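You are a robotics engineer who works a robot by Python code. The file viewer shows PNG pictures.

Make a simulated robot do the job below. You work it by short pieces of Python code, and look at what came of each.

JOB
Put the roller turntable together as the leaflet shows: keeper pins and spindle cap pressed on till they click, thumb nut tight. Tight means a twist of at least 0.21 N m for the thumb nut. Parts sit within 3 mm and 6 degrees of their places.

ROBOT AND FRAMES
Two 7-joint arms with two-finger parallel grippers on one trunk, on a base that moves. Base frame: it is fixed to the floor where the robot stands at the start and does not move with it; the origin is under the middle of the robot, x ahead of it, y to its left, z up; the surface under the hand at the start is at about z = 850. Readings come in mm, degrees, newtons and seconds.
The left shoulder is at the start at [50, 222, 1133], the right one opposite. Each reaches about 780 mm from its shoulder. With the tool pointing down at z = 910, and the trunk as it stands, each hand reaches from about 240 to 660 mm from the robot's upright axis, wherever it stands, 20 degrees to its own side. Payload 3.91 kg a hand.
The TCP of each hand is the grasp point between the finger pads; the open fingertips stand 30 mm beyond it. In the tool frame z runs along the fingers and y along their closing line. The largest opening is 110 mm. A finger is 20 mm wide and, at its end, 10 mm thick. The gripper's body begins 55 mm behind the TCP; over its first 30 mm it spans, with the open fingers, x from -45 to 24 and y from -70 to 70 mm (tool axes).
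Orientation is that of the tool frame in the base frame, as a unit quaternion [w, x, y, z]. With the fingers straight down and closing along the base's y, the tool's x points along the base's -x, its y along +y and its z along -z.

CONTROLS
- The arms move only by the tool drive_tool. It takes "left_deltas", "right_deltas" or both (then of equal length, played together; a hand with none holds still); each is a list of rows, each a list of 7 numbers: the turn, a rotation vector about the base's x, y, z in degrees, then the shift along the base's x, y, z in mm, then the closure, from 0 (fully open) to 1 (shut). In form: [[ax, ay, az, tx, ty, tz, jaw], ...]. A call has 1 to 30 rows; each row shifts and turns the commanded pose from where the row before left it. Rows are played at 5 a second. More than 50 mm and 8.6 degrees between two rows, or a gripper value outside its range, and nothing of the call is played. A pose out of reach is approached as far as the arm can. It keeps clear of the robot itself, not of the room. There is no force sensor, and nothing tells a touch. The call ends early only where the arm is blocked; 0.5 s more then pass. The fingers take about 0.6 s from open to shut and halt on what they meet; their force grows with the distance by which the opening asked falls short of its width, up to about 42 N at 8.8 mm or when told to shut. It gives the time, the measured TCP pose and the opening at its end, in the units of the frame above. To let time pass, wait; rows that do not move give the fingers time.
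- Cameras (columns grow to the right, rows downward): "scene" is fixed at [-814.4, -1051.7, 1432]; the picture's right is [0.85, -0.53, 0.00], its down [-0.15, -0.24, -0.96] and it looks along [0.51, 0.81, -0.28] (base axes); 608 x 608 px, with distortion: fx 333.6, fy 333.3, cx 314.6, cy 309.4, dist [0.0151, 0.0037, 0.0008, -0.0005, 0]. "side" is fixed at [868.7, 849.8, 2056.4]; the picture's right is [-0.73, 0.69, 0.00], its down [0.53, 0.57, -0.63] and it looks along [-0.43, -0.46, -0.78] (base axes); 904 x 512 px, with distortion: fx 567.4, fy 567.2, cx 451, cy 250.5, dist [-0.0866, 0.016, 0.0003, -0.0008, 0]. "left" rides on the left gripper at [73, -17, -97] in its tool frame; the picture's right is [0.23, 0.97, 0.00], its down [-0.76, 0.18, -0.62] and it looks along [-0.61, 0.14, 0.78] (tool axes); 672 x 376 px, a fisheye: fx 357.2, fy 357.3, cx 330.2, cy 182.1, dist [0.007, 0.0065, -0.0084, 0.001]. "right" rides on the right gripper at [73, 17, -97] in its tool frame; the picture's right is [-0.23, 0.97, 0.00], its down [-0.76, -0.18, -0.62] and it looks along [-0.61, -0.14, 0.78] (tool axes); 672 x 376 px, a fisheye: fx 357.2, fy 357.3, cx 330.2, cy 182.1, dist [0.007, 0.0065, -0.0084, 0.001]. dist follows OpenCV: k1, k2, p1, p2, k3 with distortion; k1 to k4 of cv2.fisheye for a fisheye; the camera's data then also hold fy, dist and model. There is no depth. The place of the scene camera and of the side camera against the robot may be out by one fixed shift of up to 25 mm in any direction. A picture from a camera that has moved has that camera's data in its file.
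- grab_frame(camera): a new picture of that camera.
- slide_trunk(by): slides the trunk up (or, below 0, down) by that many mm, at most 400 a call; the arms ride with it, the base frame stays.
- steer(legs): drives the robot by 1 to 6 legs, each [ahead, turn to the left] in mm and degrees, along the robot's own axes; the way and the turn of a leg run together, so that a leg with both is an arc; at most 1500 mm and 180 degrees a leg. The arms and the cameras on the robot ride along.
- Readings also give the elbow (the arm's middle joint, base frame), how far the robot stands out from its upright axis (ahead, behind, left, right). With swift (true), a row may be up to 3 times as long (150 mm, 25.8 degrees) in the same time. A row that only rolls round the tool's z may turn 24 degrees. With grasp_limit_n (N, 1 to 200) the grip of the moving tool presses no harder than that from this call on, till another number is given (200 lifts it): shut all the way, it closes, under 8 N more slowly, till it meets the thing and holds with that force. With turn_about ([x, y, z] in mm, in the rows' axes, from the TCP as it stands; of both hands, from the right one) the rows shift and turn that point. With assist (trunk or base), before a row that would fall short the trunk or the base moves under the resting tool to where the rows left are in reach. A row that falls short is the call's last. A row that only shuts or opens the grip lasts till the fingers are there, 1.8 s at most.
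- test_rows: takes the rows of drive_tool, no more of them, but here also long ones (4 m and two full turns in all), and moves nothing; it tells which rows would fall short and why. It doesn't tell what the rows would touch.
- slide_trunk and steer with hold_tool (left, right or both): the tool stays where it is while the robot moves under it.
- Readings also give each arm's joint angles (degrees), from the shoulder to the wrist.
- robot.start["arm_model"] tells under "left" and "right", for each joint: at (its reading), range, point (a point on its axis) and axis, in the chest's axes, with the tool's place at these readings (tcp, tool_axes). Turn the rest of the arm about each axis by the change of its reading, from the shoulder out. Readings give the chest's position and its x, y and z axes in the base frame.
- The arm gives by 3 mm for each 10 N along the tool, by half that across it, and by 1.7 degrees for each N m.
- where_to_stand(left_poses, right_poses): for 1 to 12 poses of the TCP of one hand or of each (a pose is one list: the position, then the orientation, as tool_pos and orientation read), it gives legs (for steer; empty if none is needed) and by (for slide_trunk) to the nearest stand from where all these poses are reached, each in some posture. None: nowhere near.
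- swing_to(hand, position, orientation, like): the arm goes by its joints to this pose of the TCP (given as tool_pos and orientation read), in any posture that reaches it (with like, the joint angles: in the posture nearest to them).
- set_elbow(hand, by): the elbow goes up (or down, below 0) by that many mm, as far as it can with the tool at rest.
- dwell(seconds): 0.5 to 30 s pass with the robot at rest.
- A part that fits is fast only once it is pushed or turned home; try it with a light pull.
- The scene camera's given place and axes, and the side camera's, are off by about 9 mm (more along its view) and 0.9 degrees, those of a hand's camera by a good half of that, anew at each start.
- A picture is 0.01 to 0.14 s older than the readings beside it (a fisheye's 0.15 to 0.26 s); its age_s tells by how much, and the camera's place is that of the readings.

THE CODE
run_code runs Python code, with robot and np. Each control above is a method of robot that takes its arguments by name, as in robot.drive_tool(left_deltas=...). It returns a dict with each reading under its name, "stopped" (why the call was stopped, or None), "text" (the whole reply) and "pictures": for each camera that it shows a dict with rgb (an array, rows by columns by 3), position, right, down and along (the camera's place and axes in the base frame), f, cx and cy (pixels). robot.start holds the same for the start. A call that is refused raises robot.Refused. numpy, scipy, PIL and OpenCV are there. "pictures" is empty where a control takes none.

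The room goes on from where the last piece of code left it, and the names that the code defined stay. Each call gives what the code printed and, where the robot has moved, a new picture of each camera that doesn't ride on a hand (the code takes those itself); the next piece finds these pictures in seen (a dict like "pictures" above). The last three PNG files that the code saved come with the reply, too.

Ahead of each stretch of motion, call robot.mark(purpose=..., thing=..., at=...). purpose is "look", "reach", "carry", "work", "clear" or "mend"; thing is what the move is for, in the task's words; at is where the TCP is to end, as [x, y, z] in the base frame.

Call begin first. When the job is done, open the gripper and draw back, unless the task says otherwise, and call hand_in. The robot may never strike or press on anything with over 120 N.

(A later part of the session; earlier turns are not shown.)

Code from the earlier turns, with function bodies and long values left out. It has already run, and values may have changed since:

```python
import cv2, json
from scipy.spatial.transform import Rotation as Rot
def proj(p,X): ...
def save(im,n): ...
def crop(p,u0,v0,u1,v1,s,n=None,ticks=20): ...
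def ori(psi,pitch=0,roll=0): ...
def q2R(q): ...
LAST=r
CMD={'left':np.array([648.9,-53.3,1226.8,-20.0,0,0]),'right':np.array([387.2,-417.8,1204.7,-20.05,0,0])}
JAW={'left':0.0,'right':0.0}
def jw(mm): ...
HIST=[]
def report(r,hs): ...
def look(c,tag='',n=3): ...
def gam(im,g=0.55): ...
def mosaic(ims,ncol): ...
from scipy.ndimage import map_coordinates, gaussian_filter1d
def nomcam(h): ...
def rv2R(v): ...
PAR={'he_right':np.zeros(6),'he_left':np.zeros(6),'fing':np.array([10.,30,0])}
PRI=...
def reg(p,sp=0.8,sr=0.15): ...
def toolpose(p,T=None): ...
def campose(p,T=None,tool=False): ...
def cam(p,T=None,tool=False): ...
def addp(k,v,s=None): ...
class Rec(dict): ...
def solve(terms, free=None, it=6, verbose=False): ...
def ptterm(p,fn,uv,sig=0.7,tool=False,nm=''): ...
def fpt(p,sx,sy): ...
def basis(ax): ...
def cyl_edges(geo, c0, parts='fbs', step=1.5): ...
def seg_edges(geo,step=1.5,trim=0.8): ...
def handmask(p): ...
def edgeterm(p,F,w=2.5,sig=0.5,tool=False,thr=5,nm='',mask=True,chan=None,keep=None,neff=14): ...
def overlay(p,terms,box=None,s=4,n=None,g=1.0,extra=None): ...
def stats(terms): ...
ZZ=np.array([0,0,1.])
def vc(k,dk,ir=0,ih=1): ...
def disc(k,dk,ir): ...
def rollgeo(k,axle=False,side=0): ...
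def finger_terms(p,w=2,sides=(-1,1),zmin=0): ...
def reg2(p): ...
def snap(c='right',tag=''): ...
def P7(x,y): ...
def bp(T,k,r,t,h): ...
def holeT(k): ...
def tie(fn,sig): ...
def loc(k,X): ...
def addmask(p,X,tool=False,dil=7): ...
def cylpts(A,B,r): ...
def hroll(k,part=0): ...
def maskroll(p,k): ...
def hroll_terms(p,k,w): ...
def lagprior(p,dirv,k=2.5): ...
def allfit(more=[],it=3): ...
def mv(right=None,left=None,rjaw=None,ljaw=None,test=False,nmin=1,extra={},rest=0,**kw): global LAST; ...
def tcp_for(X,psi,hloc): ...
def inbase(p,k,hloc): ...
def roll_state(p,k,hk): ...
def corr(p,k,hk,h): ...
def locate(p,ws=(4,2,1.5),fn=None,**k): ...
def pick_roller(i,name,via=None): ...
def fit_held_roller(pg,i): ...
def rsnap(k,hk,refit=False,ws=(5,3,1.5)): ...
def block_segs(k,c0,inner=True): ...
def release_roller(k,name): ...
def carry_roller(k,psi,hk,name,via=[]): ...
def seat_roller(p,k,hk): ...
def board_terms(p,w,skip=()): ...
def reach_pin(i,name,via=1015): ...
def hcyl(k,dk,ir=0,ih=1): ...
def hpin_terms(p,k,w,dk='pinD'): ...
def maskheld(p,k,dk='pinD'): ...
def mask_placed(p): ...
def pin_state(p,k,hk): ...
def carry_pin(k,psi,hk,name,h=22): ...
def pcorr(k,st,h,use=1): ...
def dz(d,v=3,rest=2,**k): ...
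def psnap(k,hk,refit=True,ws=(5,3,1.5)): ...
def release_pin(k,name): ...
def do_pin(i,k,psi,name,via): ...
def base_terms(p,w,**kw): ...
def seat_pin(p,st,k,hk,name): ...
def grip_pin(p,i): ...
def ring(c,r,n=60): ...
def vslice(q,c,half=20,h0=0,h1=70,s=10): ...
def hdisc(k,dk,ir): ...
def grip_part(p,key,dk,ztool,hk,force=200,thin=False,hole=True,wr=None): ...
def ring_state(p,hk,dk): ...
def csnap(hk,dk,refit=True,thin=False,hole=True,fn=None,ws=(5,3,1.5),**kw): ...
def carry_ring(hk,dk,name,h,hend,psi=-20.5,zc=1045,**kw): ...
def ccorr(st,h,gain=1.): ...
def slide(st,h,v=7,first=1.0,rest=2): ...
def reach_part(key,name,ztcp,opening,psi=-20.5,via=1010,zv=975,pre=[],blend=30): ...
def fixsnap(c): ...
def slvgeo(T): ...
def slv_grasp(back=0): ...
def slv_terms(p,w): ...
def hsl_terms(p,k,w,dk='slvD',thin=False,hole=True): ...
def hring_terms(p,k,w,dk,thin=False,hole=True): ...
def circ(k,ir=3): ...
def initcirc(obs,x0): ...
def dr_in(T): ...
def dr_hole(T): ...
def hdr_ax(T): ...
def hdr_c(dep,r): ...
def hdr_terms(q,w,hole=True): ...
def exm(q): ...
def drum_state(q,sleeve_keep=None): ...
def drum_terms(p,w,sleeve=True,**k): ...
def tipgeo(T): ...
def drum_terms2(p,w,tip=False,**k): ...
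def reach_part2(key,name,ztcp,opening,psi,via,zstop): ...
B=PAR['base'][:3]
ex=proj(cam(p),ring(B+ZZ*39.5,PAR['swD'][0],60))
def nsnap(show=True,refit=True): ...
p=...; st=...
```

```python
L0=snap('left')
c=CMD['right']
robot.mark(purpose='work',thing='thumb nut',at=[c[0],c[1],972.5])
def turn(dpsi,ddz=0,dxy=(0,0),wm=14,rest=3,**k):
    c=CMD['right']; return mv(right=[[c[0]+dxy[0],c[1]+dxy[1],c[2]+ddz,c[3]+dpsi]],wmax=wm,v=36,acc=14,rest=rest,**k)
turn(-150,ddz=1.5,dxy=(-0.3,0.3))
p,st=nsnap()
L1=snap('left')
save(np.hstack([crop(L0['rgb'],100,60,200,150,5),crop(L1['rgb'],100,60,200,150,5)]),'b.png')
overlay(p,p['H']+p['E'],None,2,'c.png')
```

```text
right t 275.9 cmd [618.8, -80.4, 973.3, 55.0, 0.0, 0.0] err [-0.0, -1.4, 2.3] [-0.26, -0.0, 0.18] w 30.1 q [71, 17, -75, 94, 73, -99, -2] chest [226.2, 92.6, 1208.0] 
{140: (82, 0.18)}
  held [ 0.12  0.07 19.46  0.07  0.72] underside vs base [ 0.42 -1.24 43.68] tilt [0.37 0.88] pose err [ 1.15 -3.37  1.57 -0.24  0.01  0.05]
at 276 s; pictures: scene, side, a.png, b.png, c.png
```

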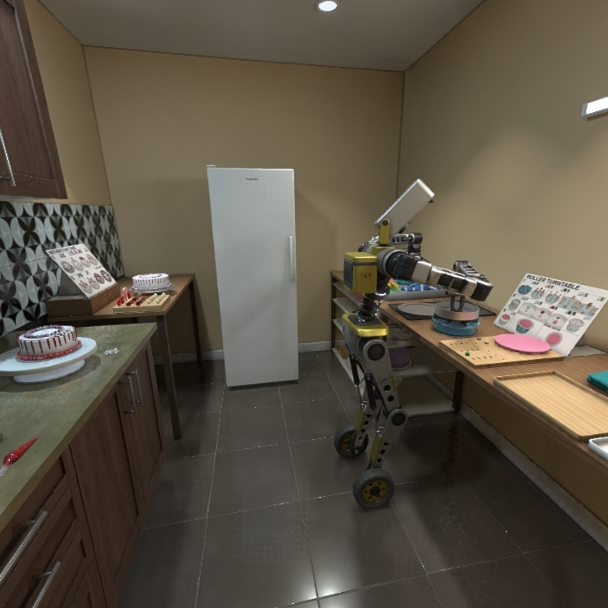

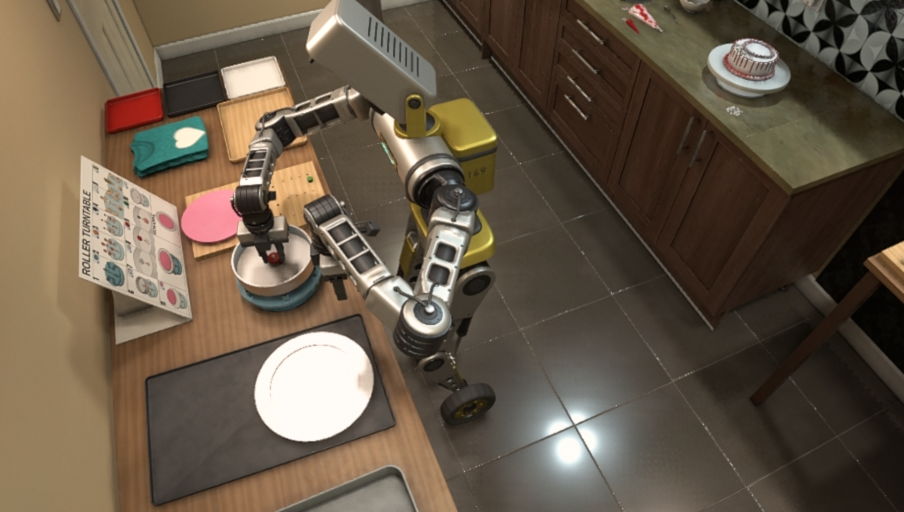

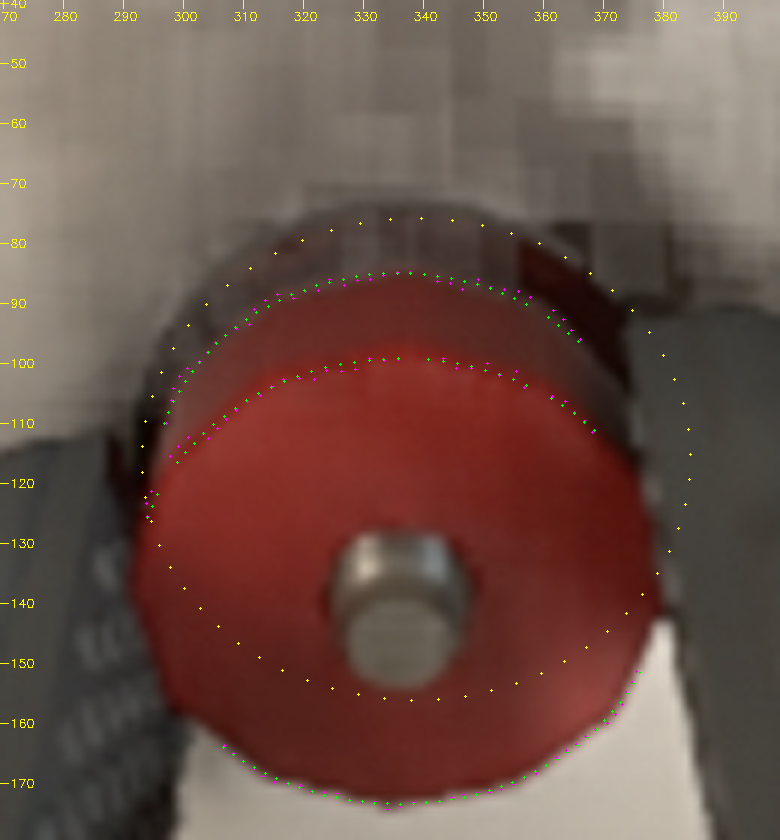

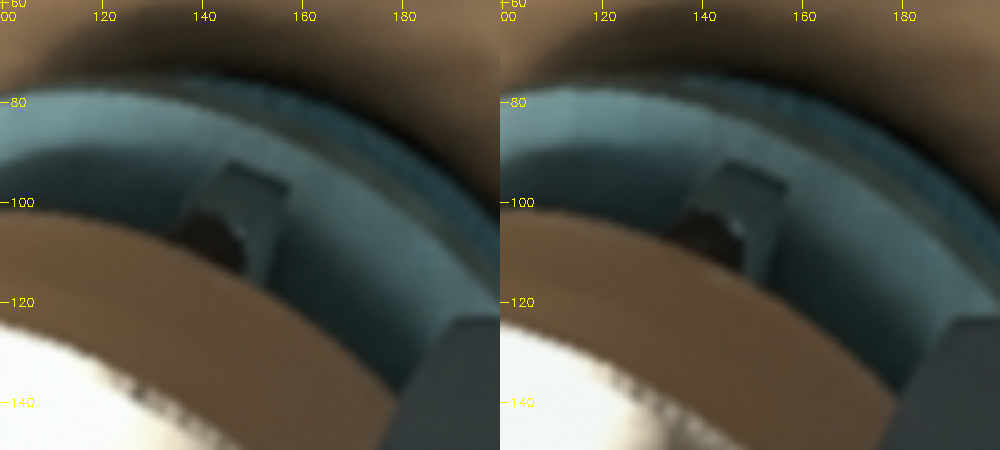

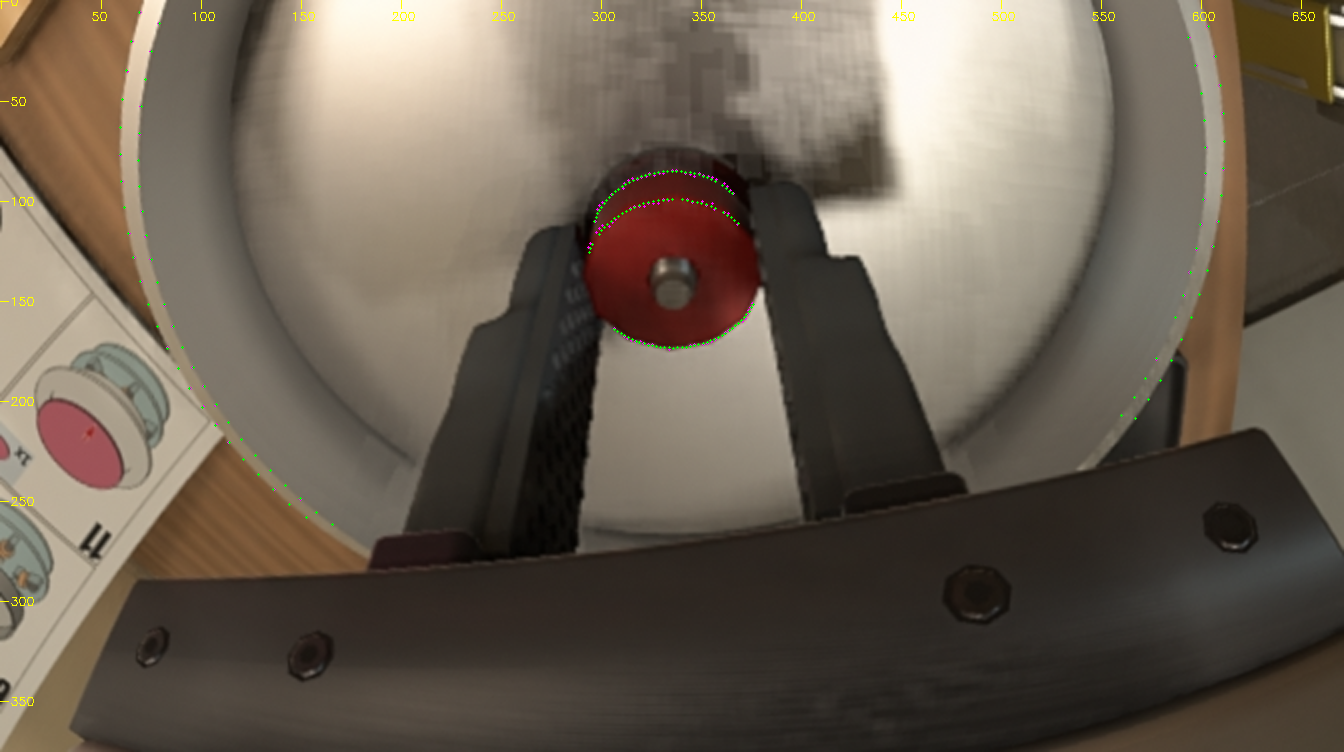

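```python
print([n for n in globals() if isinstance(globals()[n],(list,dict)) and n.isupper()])
def tipz(p,z0=None):
    # spindle tip in the tool frame, on the nut's axis
    h=PAR['hnut']; k='tz%d'%p['id']; t,R=toolpose(p); z=(R.T@(B+ZZ*61.7-t))[2] if z0 is None else z0
    addp(k,[h[0],h[1],z,3.04],[.02,.5,3,.15]); c0=campose(p,tool=True)[0]
    for w in (2.5,1.5):
        f=edgeterm(p,cyl_edges(lambda T:(T[k][:3]+ZZ*.01,T[k][:3],T[k][3]),c0,'f',.4),w,tool=True,mask=False,nm='tz',thr=2); solve([f],free=[k],it=3)
    p['H'].append(f); print('tip in tool',PAR[k],'stands over the nut by',round(h[2]-PAR[k][2],2)); return h[2]-PAR[k][2]
tipz(p)
print(LAST["right joints allow a turn about the tool's z of"])
turn(-160,ddz=-0.3,wm=16)
p,st=nsnap(False); tipz(p); overlay(p,p['H']+p['E'],(270,40,400,180),6,'a.png',g=0.8)
print(LAST["right joints allow a turn about the tool's z of"])
```

```text
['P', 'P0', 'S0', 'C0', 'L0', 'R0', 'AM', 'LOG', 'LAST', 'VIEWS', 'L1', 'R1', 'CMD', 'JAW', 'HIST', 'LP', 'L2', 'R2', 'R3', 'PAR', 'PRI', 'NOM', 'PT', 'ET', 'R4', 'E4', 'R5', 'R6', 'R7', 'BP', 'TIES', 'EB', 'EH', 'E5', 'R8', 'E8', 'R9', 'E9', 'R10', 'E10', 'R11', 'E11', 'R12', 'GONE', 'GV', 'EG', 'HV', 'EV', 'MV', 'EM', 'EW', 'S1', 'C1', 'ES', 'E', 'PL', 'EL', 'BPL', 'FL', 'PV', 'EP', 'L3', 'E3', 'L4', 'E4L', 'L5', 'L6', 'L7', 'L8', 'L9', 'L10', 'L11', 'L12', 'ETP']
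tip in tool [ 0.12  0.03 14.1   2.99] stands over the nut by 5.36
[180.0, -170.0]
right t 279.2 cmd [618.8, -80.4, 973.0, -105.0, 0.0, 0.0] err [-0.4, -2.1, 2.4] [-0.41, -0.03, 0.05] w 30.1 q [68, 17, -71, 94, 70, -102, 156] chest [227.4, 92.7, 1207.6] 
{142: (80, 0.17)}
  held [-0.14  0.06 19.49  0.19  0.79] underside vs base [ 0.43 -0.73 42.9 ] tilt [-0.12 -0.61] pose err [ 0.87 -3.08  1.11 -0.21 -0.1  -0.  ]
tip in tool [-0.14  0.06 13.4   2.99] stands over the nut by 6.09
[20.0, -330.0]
at 279 s; pictures: scene, side, a.png
```

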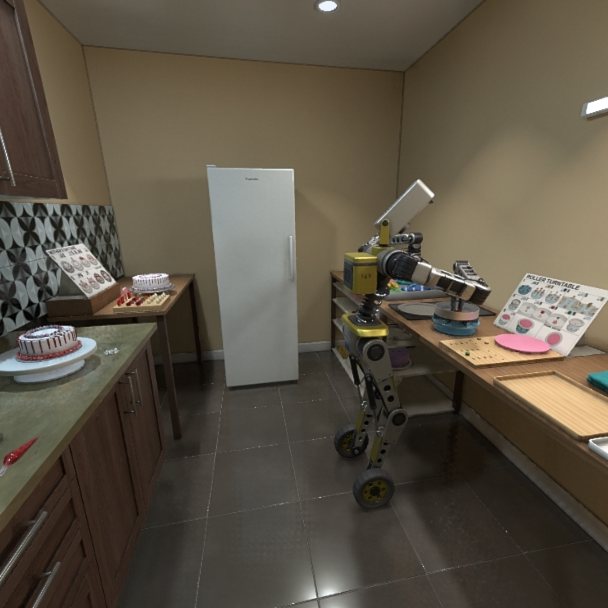

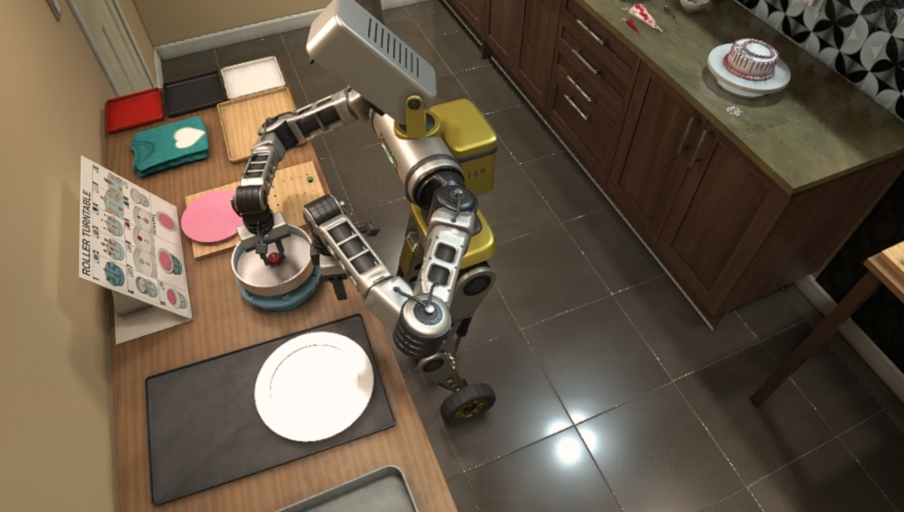

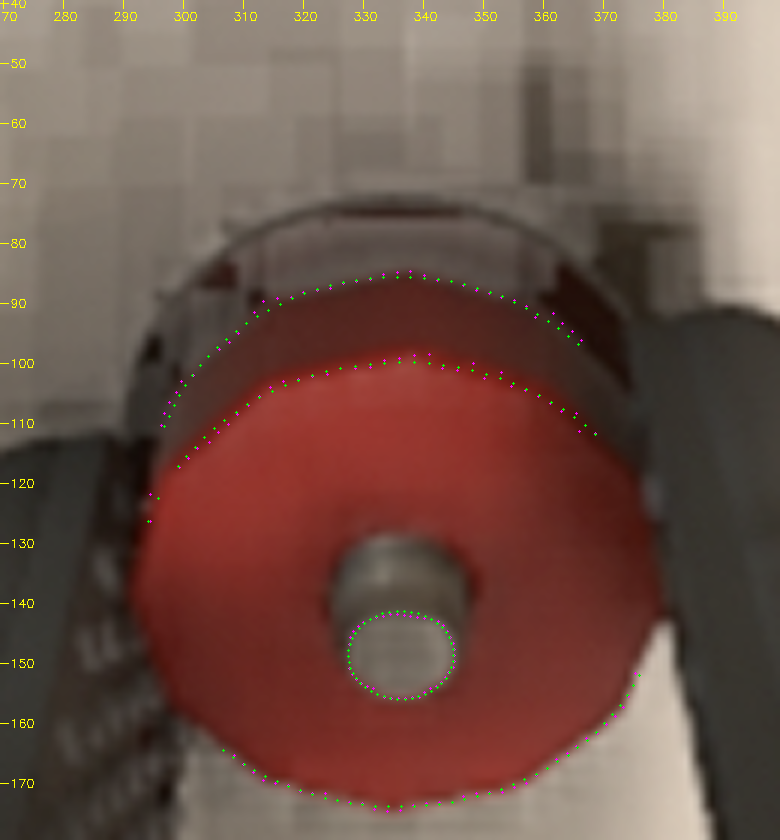

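```python
def regrip(back,xyz,opening=46,force=22):
    global LAST
    c=CMD['right'].copy(); d=np.array(xyz)-c[:3]; jo=jw(opening)
    n=int(np.ceil(back/23.5)); 
    # eased roll
    w=np.ones(n+2); w[0]=w[-1]=0.4; w[1]=w[-2]=0.8; w*=back/w.sum()
    rows=[[0,0,0,*map(float,d),jo],[0,0,0,0,0,0,jo]]+[[0,0,float(a),0,0,0,jo] for a in w]+[[0,0,0,0,0,0,jo]]*2
    r=robot.drive_tool(right_deltas=rows); LAST=r
    if r['stopped']: print(r['text']); raise RuntimeError('stopped')
    CMD['right']=np.r_[xyz,c[3]+back,0,0]; JAW['right']=jo; report(r,['right'])
regrip(300,[619.1,-81.4,976.3])
p=snap(); v='v%d'%p['id']; PRI[v][1][:3]=2.5; PRI[v][0][:3]=(p['e'][0]+p['e'][1])/2; PAR[v][:3]=PRI[v][0][:3]; PRI[v][1][3:]=.2
p['E']=locate(p,(5,3,1.5),drum_terms2); t,R=toolpose(p)
hh=R.T@(B+ZZ*(42.7+11.72)-t); print(hh,PAR[v])
addp('hn2',[hh[0],hh[1],hh[2],0,0],[1.5,1.5,1,.5,.5])
for w in (4,2,1.5): p['H']=hring_terms(p,'hn2',w,'nutD',False,False); solve(p['H'],free=['hn2'],it=3)
print(PAR['hn2'])
overlay(p,p['H']+p['E'],(250,40,420,190),6,'a.png',g=0.8)
```

```text
right t 283.1 cmd [619.1, -81.4, 976.3, 195.0, 0.0, 0.0] err [0.4, 0.0, -2.7] [-0.01, 0.11, 0.17] w 46.2 q [82, 19, -88, 94, 82, -89, -140] chest [226.8, 92.3, 1209.8] 
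{143: (118, 0.14)}
[-1.88 -0.23 19.13] [ 2.13 -1.21 -2.76  0.05  0.08 -0.18]
[-1.46  0.37 18.88 -0.31  0.2 ]
at 283 s; pictures: scene, side, a.png
```

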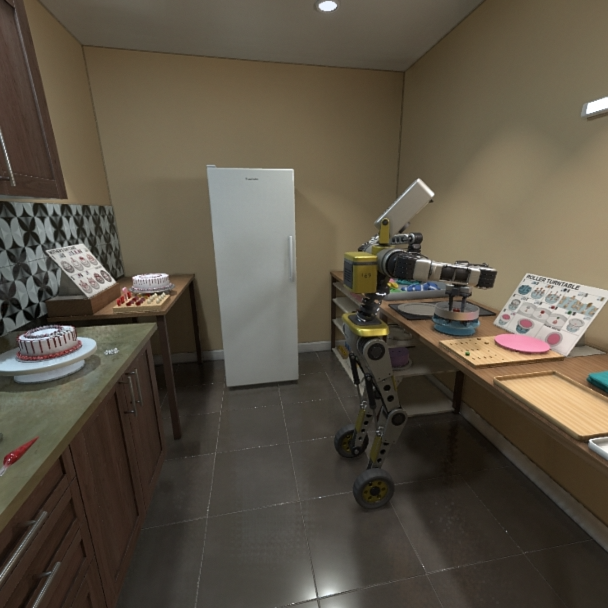

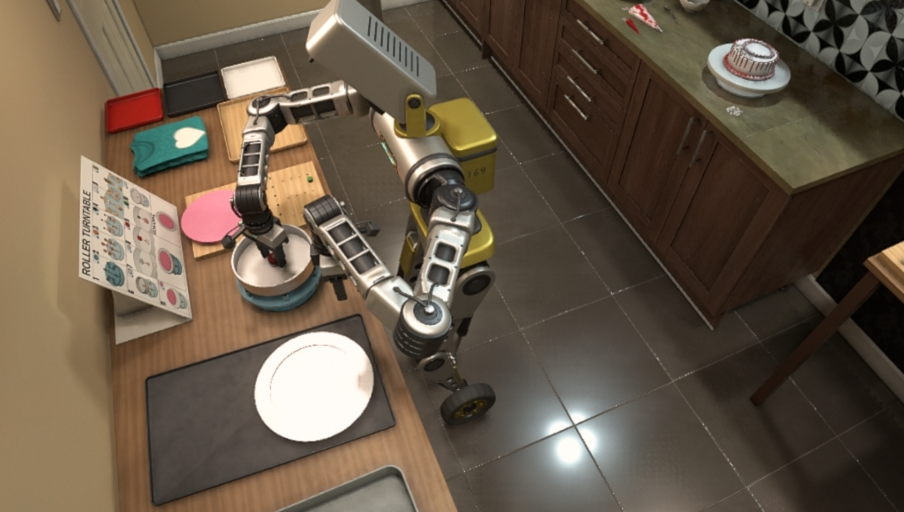

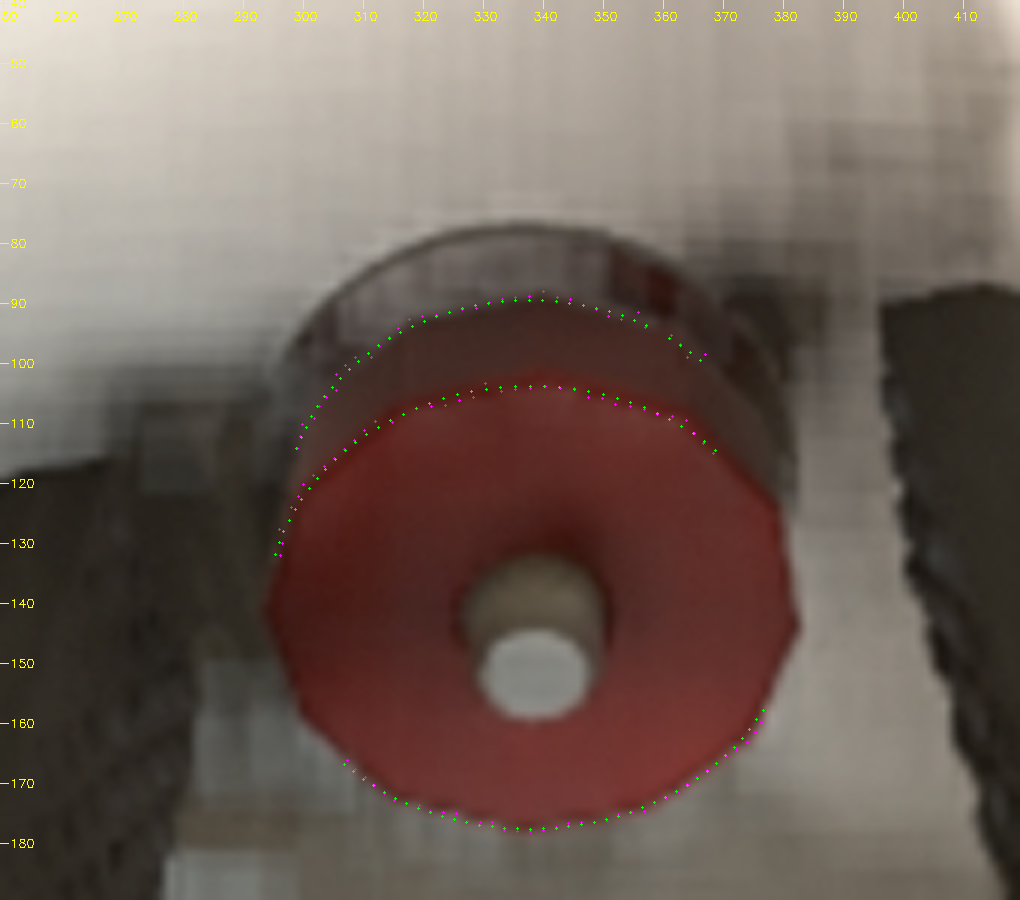

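```python
def centre_grip(p,key='hn2',ztop=20.3,force=22):
    t,R=toolpose(p); h=PAR[key][:3]; d=R@(h-[0,0,ztop])
    mv(right=[list(CMD['right'][:3]+d)],rjaw=[(0,jw(38))],rest=0)
    mv(rjaw=1.0,extra=dict(grasp_limit_n=force))
    PAR['hnut'][:]=[0,0,ztop,0,0]; PRI['hnut']=(PAR['hnut'].copy(),np.array([.7,.3,.7,1,1]))
centre_grip(p)
turn(-180,ddz=-2.0,wm=20)
p,st=nsnap(False); tipz(p); overlay(p,p['H']+p['E'],(270,40,400,180),6,'a.png',g=0.8)
```

```text
right t 283.9 cmd [617.8, -82.1, 977.7, 195.0, 0.0, 0.0] err [-0.1, 0.9, -1.7] [-0.01, 0.11, 0.17] w 38.2 q [82, 19, -88, 94, 82, -89, -140] chest [226.8, 92.3, 1209.8] 
right t 284.7 cmd [617.8, -82.1, 977.7, 195.0, 0.0, 0.0] err [0.7, -0.2, -2.0] [-0.01, 0.11, 0.17] w 30.4 q [82, 19, -88, 94, 82, -89, -140] chest [226.5, 92.0, 1209.8] 
right t 287.8 cmd [617.8, -82.1, 975.7, 15.0, 0.0, 0.0] err [0.7, 0.5, -1.7] [-0.05, -0.47, -0.18] w 30.4 q [75, 19, -80, 95, 76, -95, 39] chest [228.4, 92.7, 1207.5] 
{144: (126, 0.15)}
  held [ 1.03  0.05 20.19 -0.08  0.37] underside vs base [ 0.03 -1.02 42.74] tilt [0.03 0.04] pose err [ 2.47 -1.51 -1.07 -0.03 -0.35 -0.14]
tip in tool [ 1.03  0.15 13.22  2.97] stands over the nut by 6.97
at 288 s; pictures: scene, side, a.png
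```

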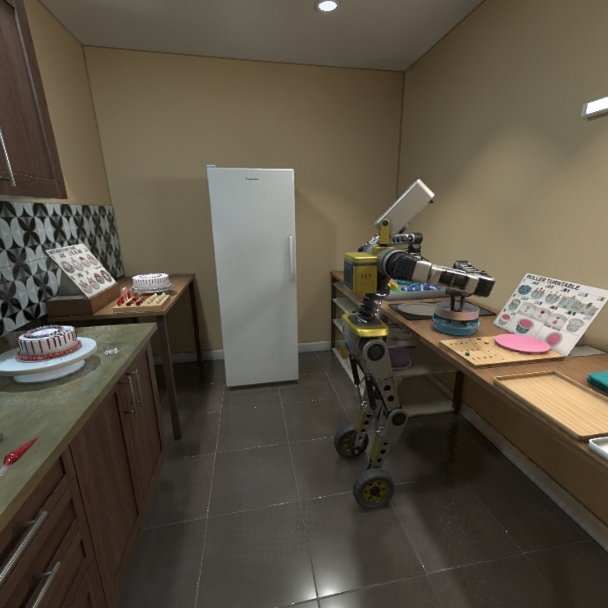

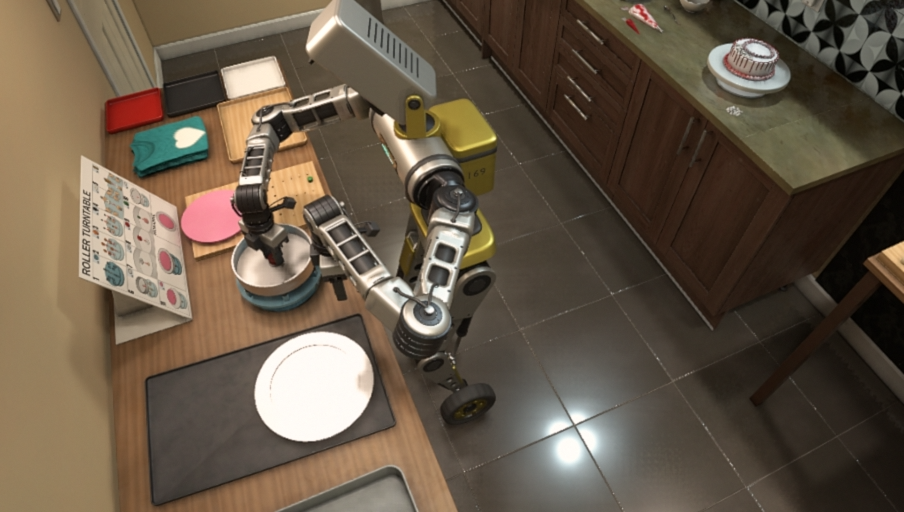

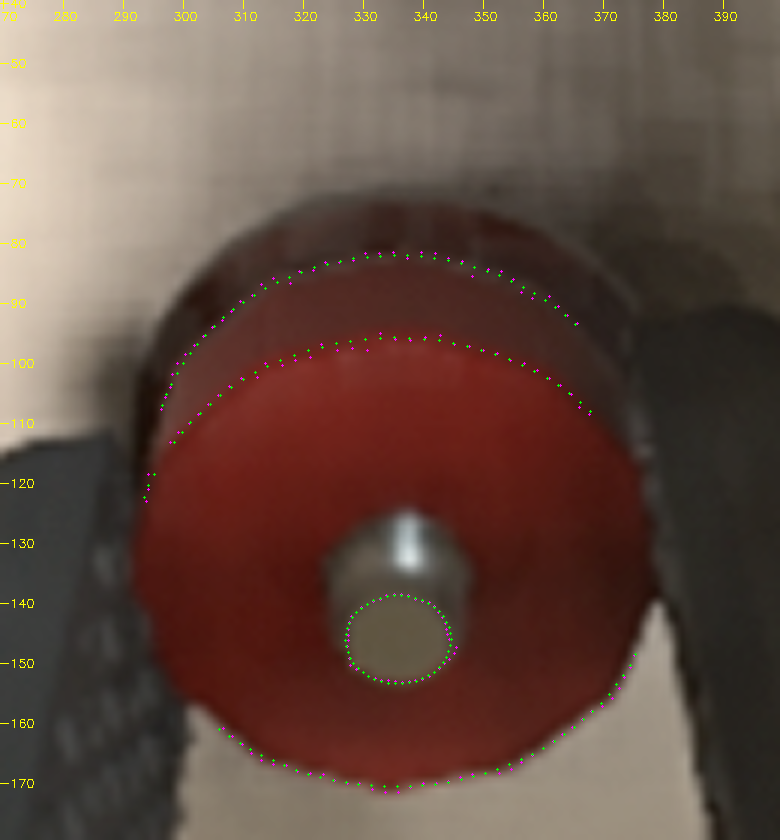

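```python
turn(-120,ddz=-0.9,dxy=(0.3,0),wm=20,rest=2)
p,st=nsnap(False); s1=tipz(p); overlay(p,p['H']+p['E'],(270,40,400,180),6,'a.png',g=0.8)
def opensnap(h):
    p=snap(); v='v%d'%p['id']; PRI[v][1][:3]=2.5; PRI[v][0][:3]=(p['e'][0]+p['e'][1])/2; PAR[v][:3]=PRI[v][0][:3]; PRI[v][1][3:]=.2
    p['E']=locate(p,(5,3,1.5),drum_terms2); t,R=toolpose(p)
    hh=R.T@(B+ZZ*(h+11.72)-t); print(hh,PAR[v])
    addp('hn2',[hh[0],hh[1],hh[2],0,0],[1.5,1.5,1,.5,.5])
    for w in (4,2,1.5): p['H']=hring_terms(p,'hn2',w,'nutD',False,False); solve(p['H'],free=['hn2'],it=3)
    print(PAR['hn2']); overlay(p,p['H']+p['E'],(250,40,420,190),5,'b.png',g=0.8); return p
if abs(HIST[-1][2][3] if len(HIST[-1][2])>3 else 0)>=0 and s1>7.2:
    regrip(300,[618.2,-82.0,976.5])
    p=opensnap(41.8)
```

```text
right t 290.2 cmd [618.1, -82.1, 974.8, -105.0, 0.0, 0.0] err [1.3, -1.3, 0.8] [-0.04, -0.32, -0.21] w 30.4 q [68, 17, -71, 95, 70, -102, 157] chest [228.2, 92.6, 1207.6] 
{145: (79, 0.18)}
  held [ 0.65  0.01 20.37  0.09  0.76] underside vs base [ 0.42 -0.78 42.12] tilt [-0.27 -0.74] pose err [ 1.37 -2.26 -0.63 -0.02 -0.16 -0.15]
tip in tool [ 0.65  0.17 13.33  3.01] stands over the nut by 7.04
at 290 s; pictures: scene, side, a.png
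```

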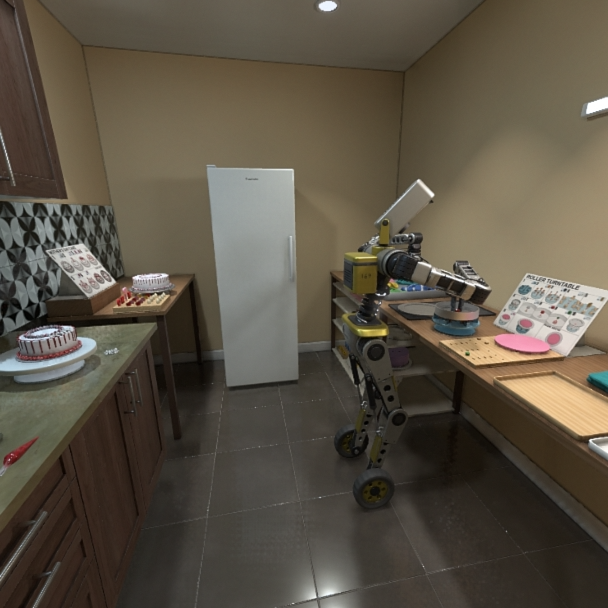

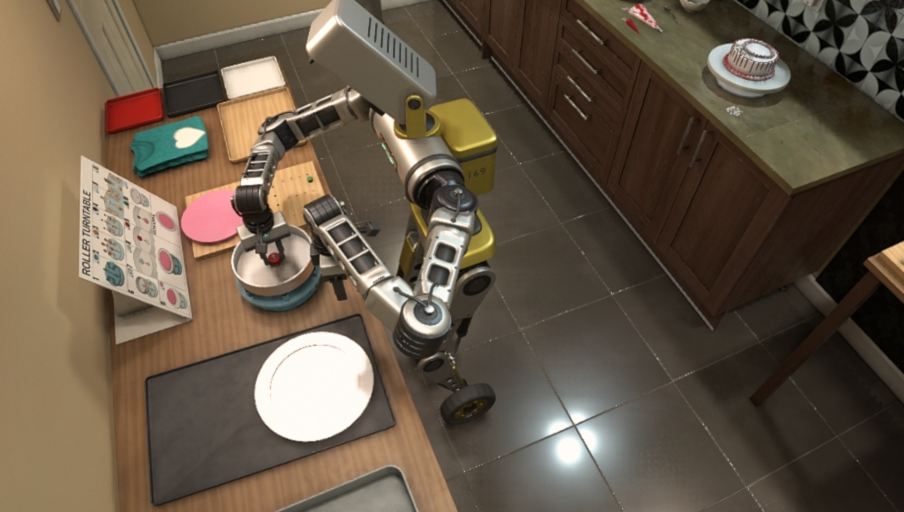

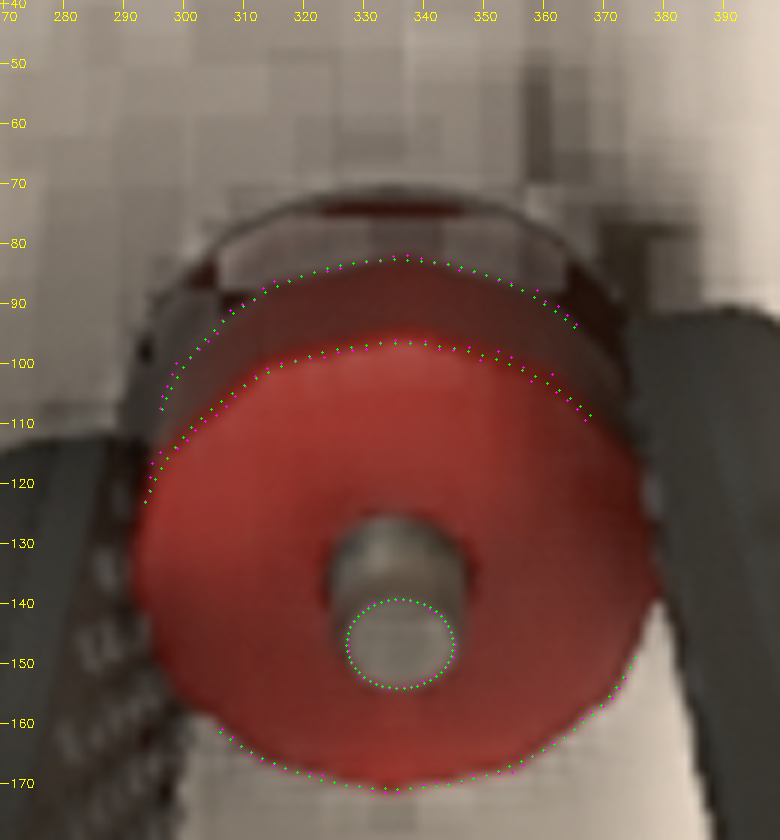

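```python
regrip(315,[618.2,-82.0,976.3],opening=42)
p=opensnap(42.0)
centre_grip(p,ztop=20.5)
turn(-195,ddz=-1.7,wm=22,rest=2)
p,st=nsnap(False); s1=tipz(p); overlay(p,p['H']+p['E'],(270,40,400,180),6,'a.png',g=0.8)
L1=snap('left')
save(np.hstack([crop(L0['rgb'],100,60,200,150,5),crop(L1['rgb'],100,60,200,150,5)]),'c.png')
```

```text
right t 294.2 cmd [618.2, -82.0, 976.3, 210.0, 0.0, 0.0] err [-0.3, -0.9, -1.5] [-0.03, 0.11, 0.13] w 42.4 q [82, 19, -89, 94, 83, -88, -155] chest [226.7, 92.5, 1210.9] 
{146: (106, 0.13)}
[ 0.62  0.17 20.2 ] [ 0.5  -1.01 -2.39 -0.01 -0.03 -0.17]
[ 0.81  0.94 20.27 -0.05  0.3 ]
right t 294.8 cmd [619.4, -82.4, 976.5, 210.0, 0.0, 0.0] err [-1.1, 0.1, -0.6] [-0.03, 0.11, 0.13] w 38.5 q [82, 19, -89, 94, 83, -88, -155] chest [226.7, 92.5, 1210.9] 
right t 295.7 cmd [619.4, -82.4, 976.5, 210.0, 0.0, 0.0] err [-0.6, 0.1, -3.0] [-0.03, 0.11, 0.13] w 30.9 q [82, 19, -89, 94, 83, -88, -155] chest [226.8, 92.6, 1210.9] 
right t 299.0 cmd [619.4, -82.4, 974.8, 15.0, 0.0, 0.0] err [-1.4, 0.2, -2.2] [0.0, 0.0, -0.07] w 31.0 q [76, 19, -81, 94, 77, -95, 39] chest [226.6, 92.5, 1207.3] 
{147: (125, 0.12)}
  held [ 0.09  0.06 19.9  -0.36 -0.38] underside vs base [-0.12 -1.03 41.82] tilt [-0.25 -0.44] pose err [-0.09 -1.6  -1.4  -0.01  0.03 -0.08]
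tip in tool [ 0.09  0.19 11.79  3.01] stands over the nut by 8.11
at 299 s; pictures: scene, side, b.png, a.png, c.png
```

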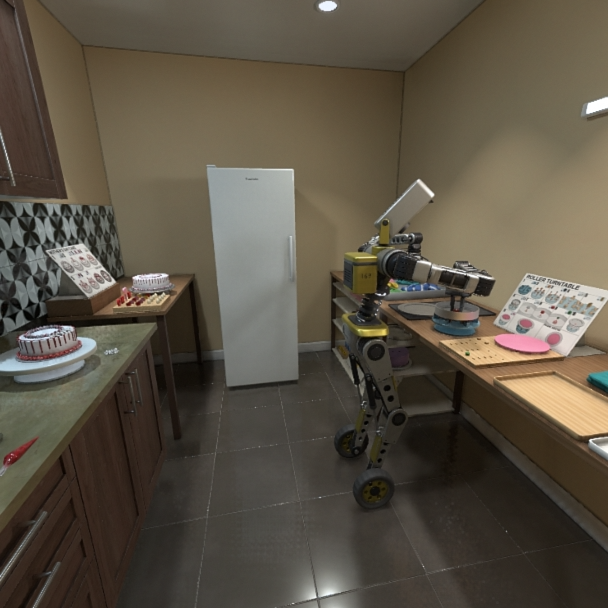

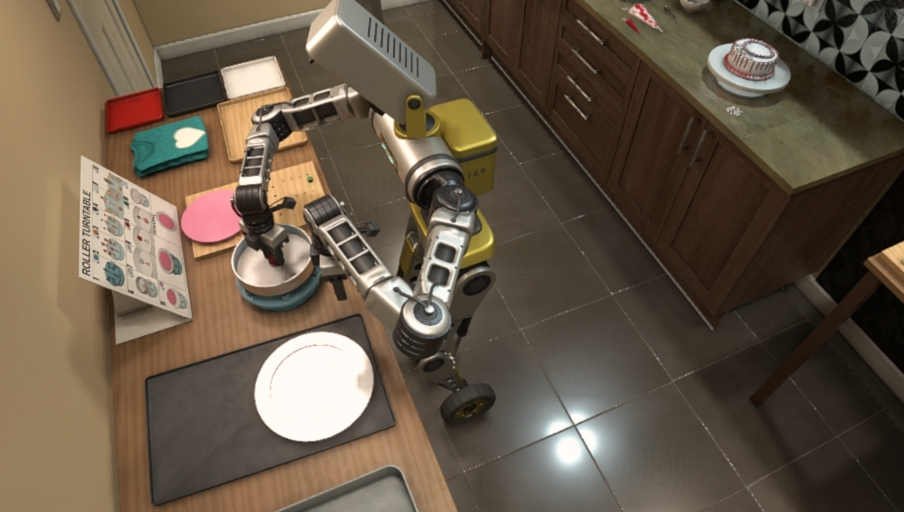

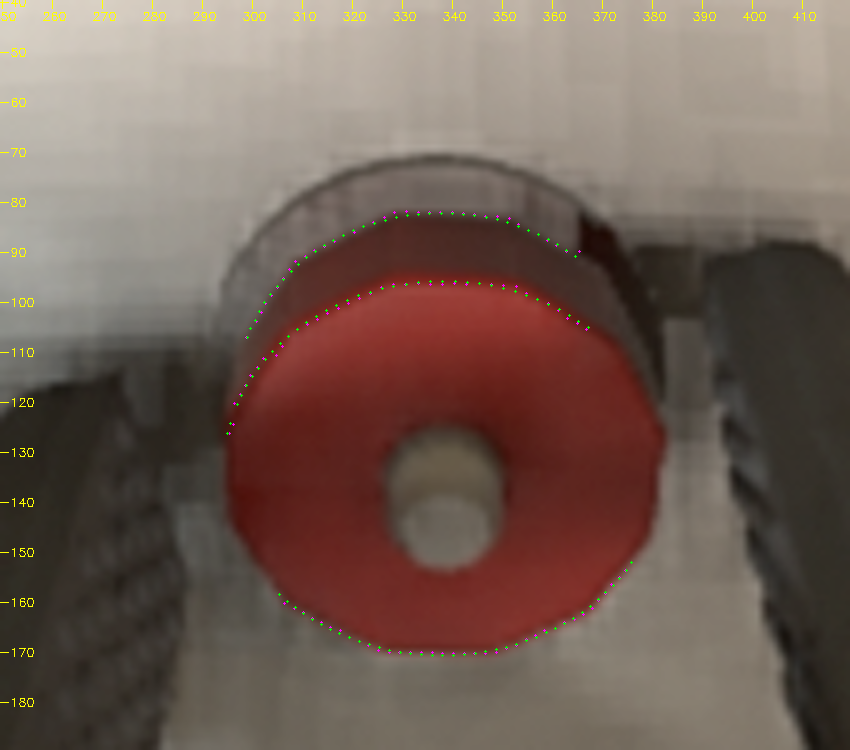

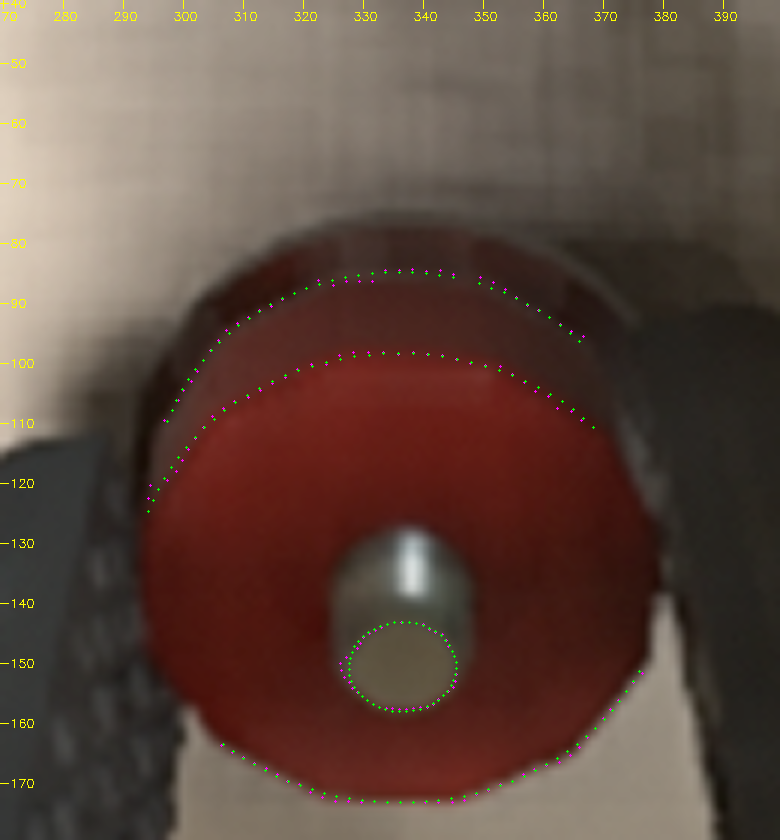

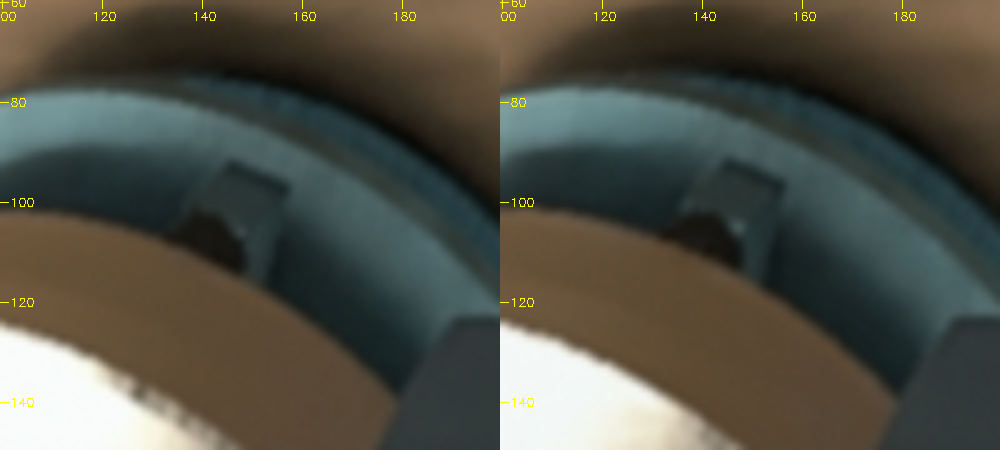

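```python
def yawlag(): 
    return Rot.from_matrix(q2R(LAST['right_orientation'])@ori(*CMD['right'][3:]).T).as_rotvec(degrees=True)[2]
turn(-120,ddz=-0.6,wm=22,rest=2)
p,st=nsnap(False); s1=tipz(p); overlay(p,p['H']+p['E'],(270,40,400,180),6,'a.png',g=0.8)
print('lag',yawlag())
```

```text
right t 301.7 cmd [619.4, -82.4, 974.2, -105.0, 0.0, 0.0] err [-0.9, 0.7, -2.0] [0.09, 0.07, 0.21] w 31.0 q [68, 17, -71, 94, 70, -102, 156] chest [226.4, 92.5, 1207.4] 
{149: (76, 0.17)}
  held [-0.41  0.12 20.12 -0.03  0.91] underside vs base [ 0.69 -0.32 41.2 ] tilt [-0.34 -0.94] pose err [ 0.55 -0.55 -1.2   0.07 -0.07  0.06]
tip in tool [-0.41  0.08 12.11  3.02] stands over the nut by 8.0
lag 0.20707392809446093
at 302 s; pictures: scene, side, a.png
```

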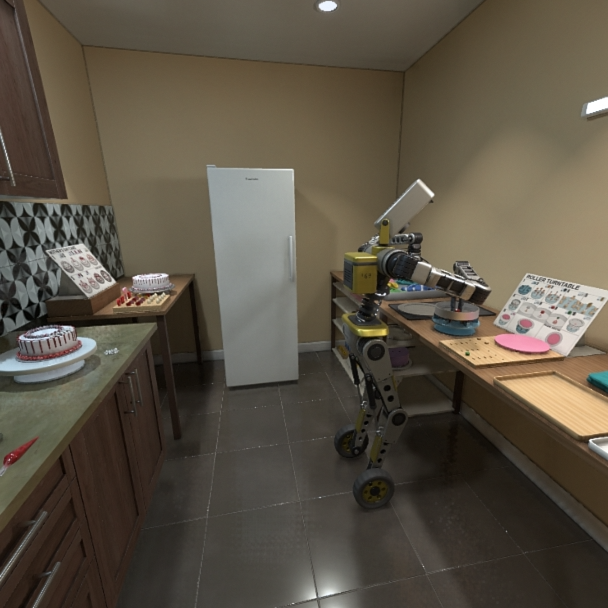

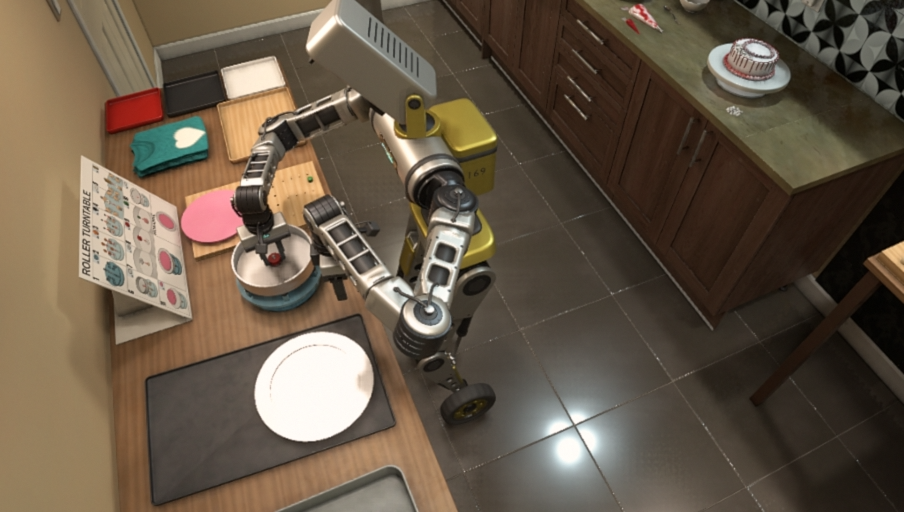

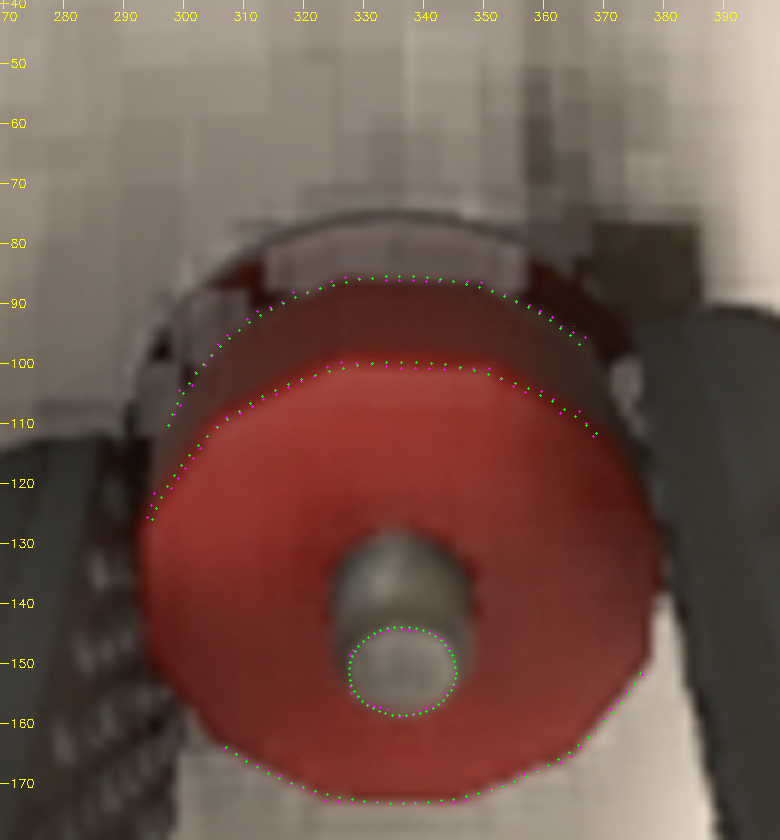

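```python
regrip(300,[619.0,-82.3,975.6],opening=42)
p=opensnap(41.0)
centre_grip(p,ztop=20.5)
def nutang(p):
    # angle of the 12-gon in the tool frame from its top edge
    h=PAR['hnut']; q=cam(p,tool=True); an=np.radians(np.arange(0,360,2.)); rr=np.arange(13.5,18.01,.1)
    X=h[:3]+rr[None,:,None]*np.stack([np.cos(an),np.sin(an),0*an],1)[:,None,:]
    uv=proj(q,X.reshape(-1,3)).reshape(len(an),len(rr),2).astype(np.float32)
    pr=cv2.remap(p['f32'],uv[...,0],uv[...,1],cv2.INTER_CUBIC); g=np.linalg.norm(gaussian_filter1d(pr,3,axis=1,order=1),axis=2)
    r=rr[g.argmax(1)]; ok=(np.abs(np.sin(an))<.8)&(np.abs(r-15.7)<.9)
    A=np.stack([np.ones_like(an),np.cos(an),np.sin(an),np.cos(12*an),np.sin(12*an)],1)
    x=np.linalg.lstsq(A[ok],r[ok],rcond=None)[0]; return np.degrees(np.arctan2(x[4],x[3]))/12,np.hypot(x[3],x[4])
def baseshift(L):
    a=cv2.cvtColor(L0['rgb'],cv2.COLOR_RGB2GRAY)[85:112,135:165]; b=cv2.cvtColor(L['rgb'],cv2.COLOR_RGB2GRAY)[70:130,110:190]
    m=cv2.matchTemplate(cv2.resize(b,None,fx=4,fy=4,interpolation=cv2.INTER_CUBIC),cv2.resize(a,None,fx=4,fy=4,interpolation=cv2.INTER_CUBIC),cv2.TM_CCOEFF_NORMED)
    _,mx,_,loc=cv2.minMaxLoc(m); return round(loc[0]/4-25,2),round(loc[1]/4-15,2),round(mx,2)
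ims=[]
def nstep(d,ddz,wm=15):
    turn(d,ddz=ddz,wm=wm,rest=2)
    p,st=nsnap(False); s1=tipz(p); L=snap('left'); bs=baseshift(L); na=nutang(p)
    print('>>> psi',CMD['right'][3],'lag',round(yawlag(),2),'vis',round(PAR['v%d'%p['id']][5],2),'nut angle',np.round(na,2),'base',bs)
    ims.append(crop(gam(p['rgb'],.8),280,65,395,185,4)); return p,na,bs
a0=None
for i in range(5):
    p,na,bs=nstep(-60,-0.9 if i==0 else -0.2)
    if a0 is None: a0=na[0]
    if yawlag()>0.45 or abs((na[0]-a0+15)%30-15)>3 or np.hypot(bs[0],bs[1])>2.5: break
save(np.hstack(ims[-3:]),'a.png')
```

```text
right t 305.6 cmd [619.0, -82.3, 975.6, 195.0, 0.0, 0.0] err [-0.2, 0.7, -0.7] [0.01, -0.11, 0.17] w 41.7 q [82, 19, -89, 94, 82, -89, -140] chest [226.6, 93.5, 1209.1] 
{150: (121, 0.12)}
[-0.22 -0.3  21.51] [ 0.57 -0.77 -1.37 -0.05 -0.13 -0.06]
[ 0.27  0.48 21.63 -0.04  0.42]
right t 306.3 cmd [619.4, -82.7, 974.5, 195.0, 0.0, 0.0] err [-2.3, -0.1, -0.9] [0.01, -0.11, 0.17] w 38.2 q [82, 19, -89, 95, 82, -88, -140] chest [226.6, 93.5, 1209.1] 
right t 307.2 cmd [619.4, -82.7, 974.5, 195.0, 0.0, 0.0] err [-2.4, 0.1, -0.9] [0.01, -0.11, 0.17] w 31.2 q [82, 19, -89, 95, 82, -88, -140] chest [226.5, 93.6, 1209.1] 
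right t 309.1 cmd [619.4, -82.7, 973.6, 135.0, 0.0, 0.0] err [-1.7, 0.9, -0.7] [0.04, 0.11, 0.33] w 31.1 q [80, 19, -86, 94, 80, -91, -80] chest [226.8, 92.7, 1210.4] 
{151: (82, 0.23)}
  held [ 0.83 -0.01 20.6  -0.66  0.94] underside vs base [ 0.7  -0.9  40.61] tilt [-0.11  1.16] pose err [ 0.06 -0.23 -0.66 -0.03  0.09  0.21]
tip in tool [ 0.83  0.02 12.56  3.05] stands over the nut by 8.04
>>> psi 135.0 lag 0.33 vis 0.21 nut angle [-2.06  0.13] base (-0.5, -0.25, 0.99)
right t 311.0 cmd [619.4, -82.7, 973.4, 75.0, 0.0, 0.0] err [-0.2, 1.6, 0.0] [0.0, 0.0, 0.46] w 31.1 q [78, 19, -84, 94, 79, -92, -21] chest [227.0, 94.2, 1206.7] 
{153: (82, 0.19)}
  held [ 0.87 -0.06 20.58 -0.18  1.04] underside vs base [ 0.77 -1.05 40.39] tilt [0.46 1.02] pose err [ 0.99 -0.12 -0.7  -0.06  0.02  0.22]
tip in tool [ 0.87  0.18 12.14  2.96] stands over the nut by 8.45
>>> psi 75.0 lag 0.46 vis 0.22 nut angle [1.52 0.19] base (-0.75, -0.25, 0.99)
at 311 s; pictures: scene, side, b.png, a.png
```

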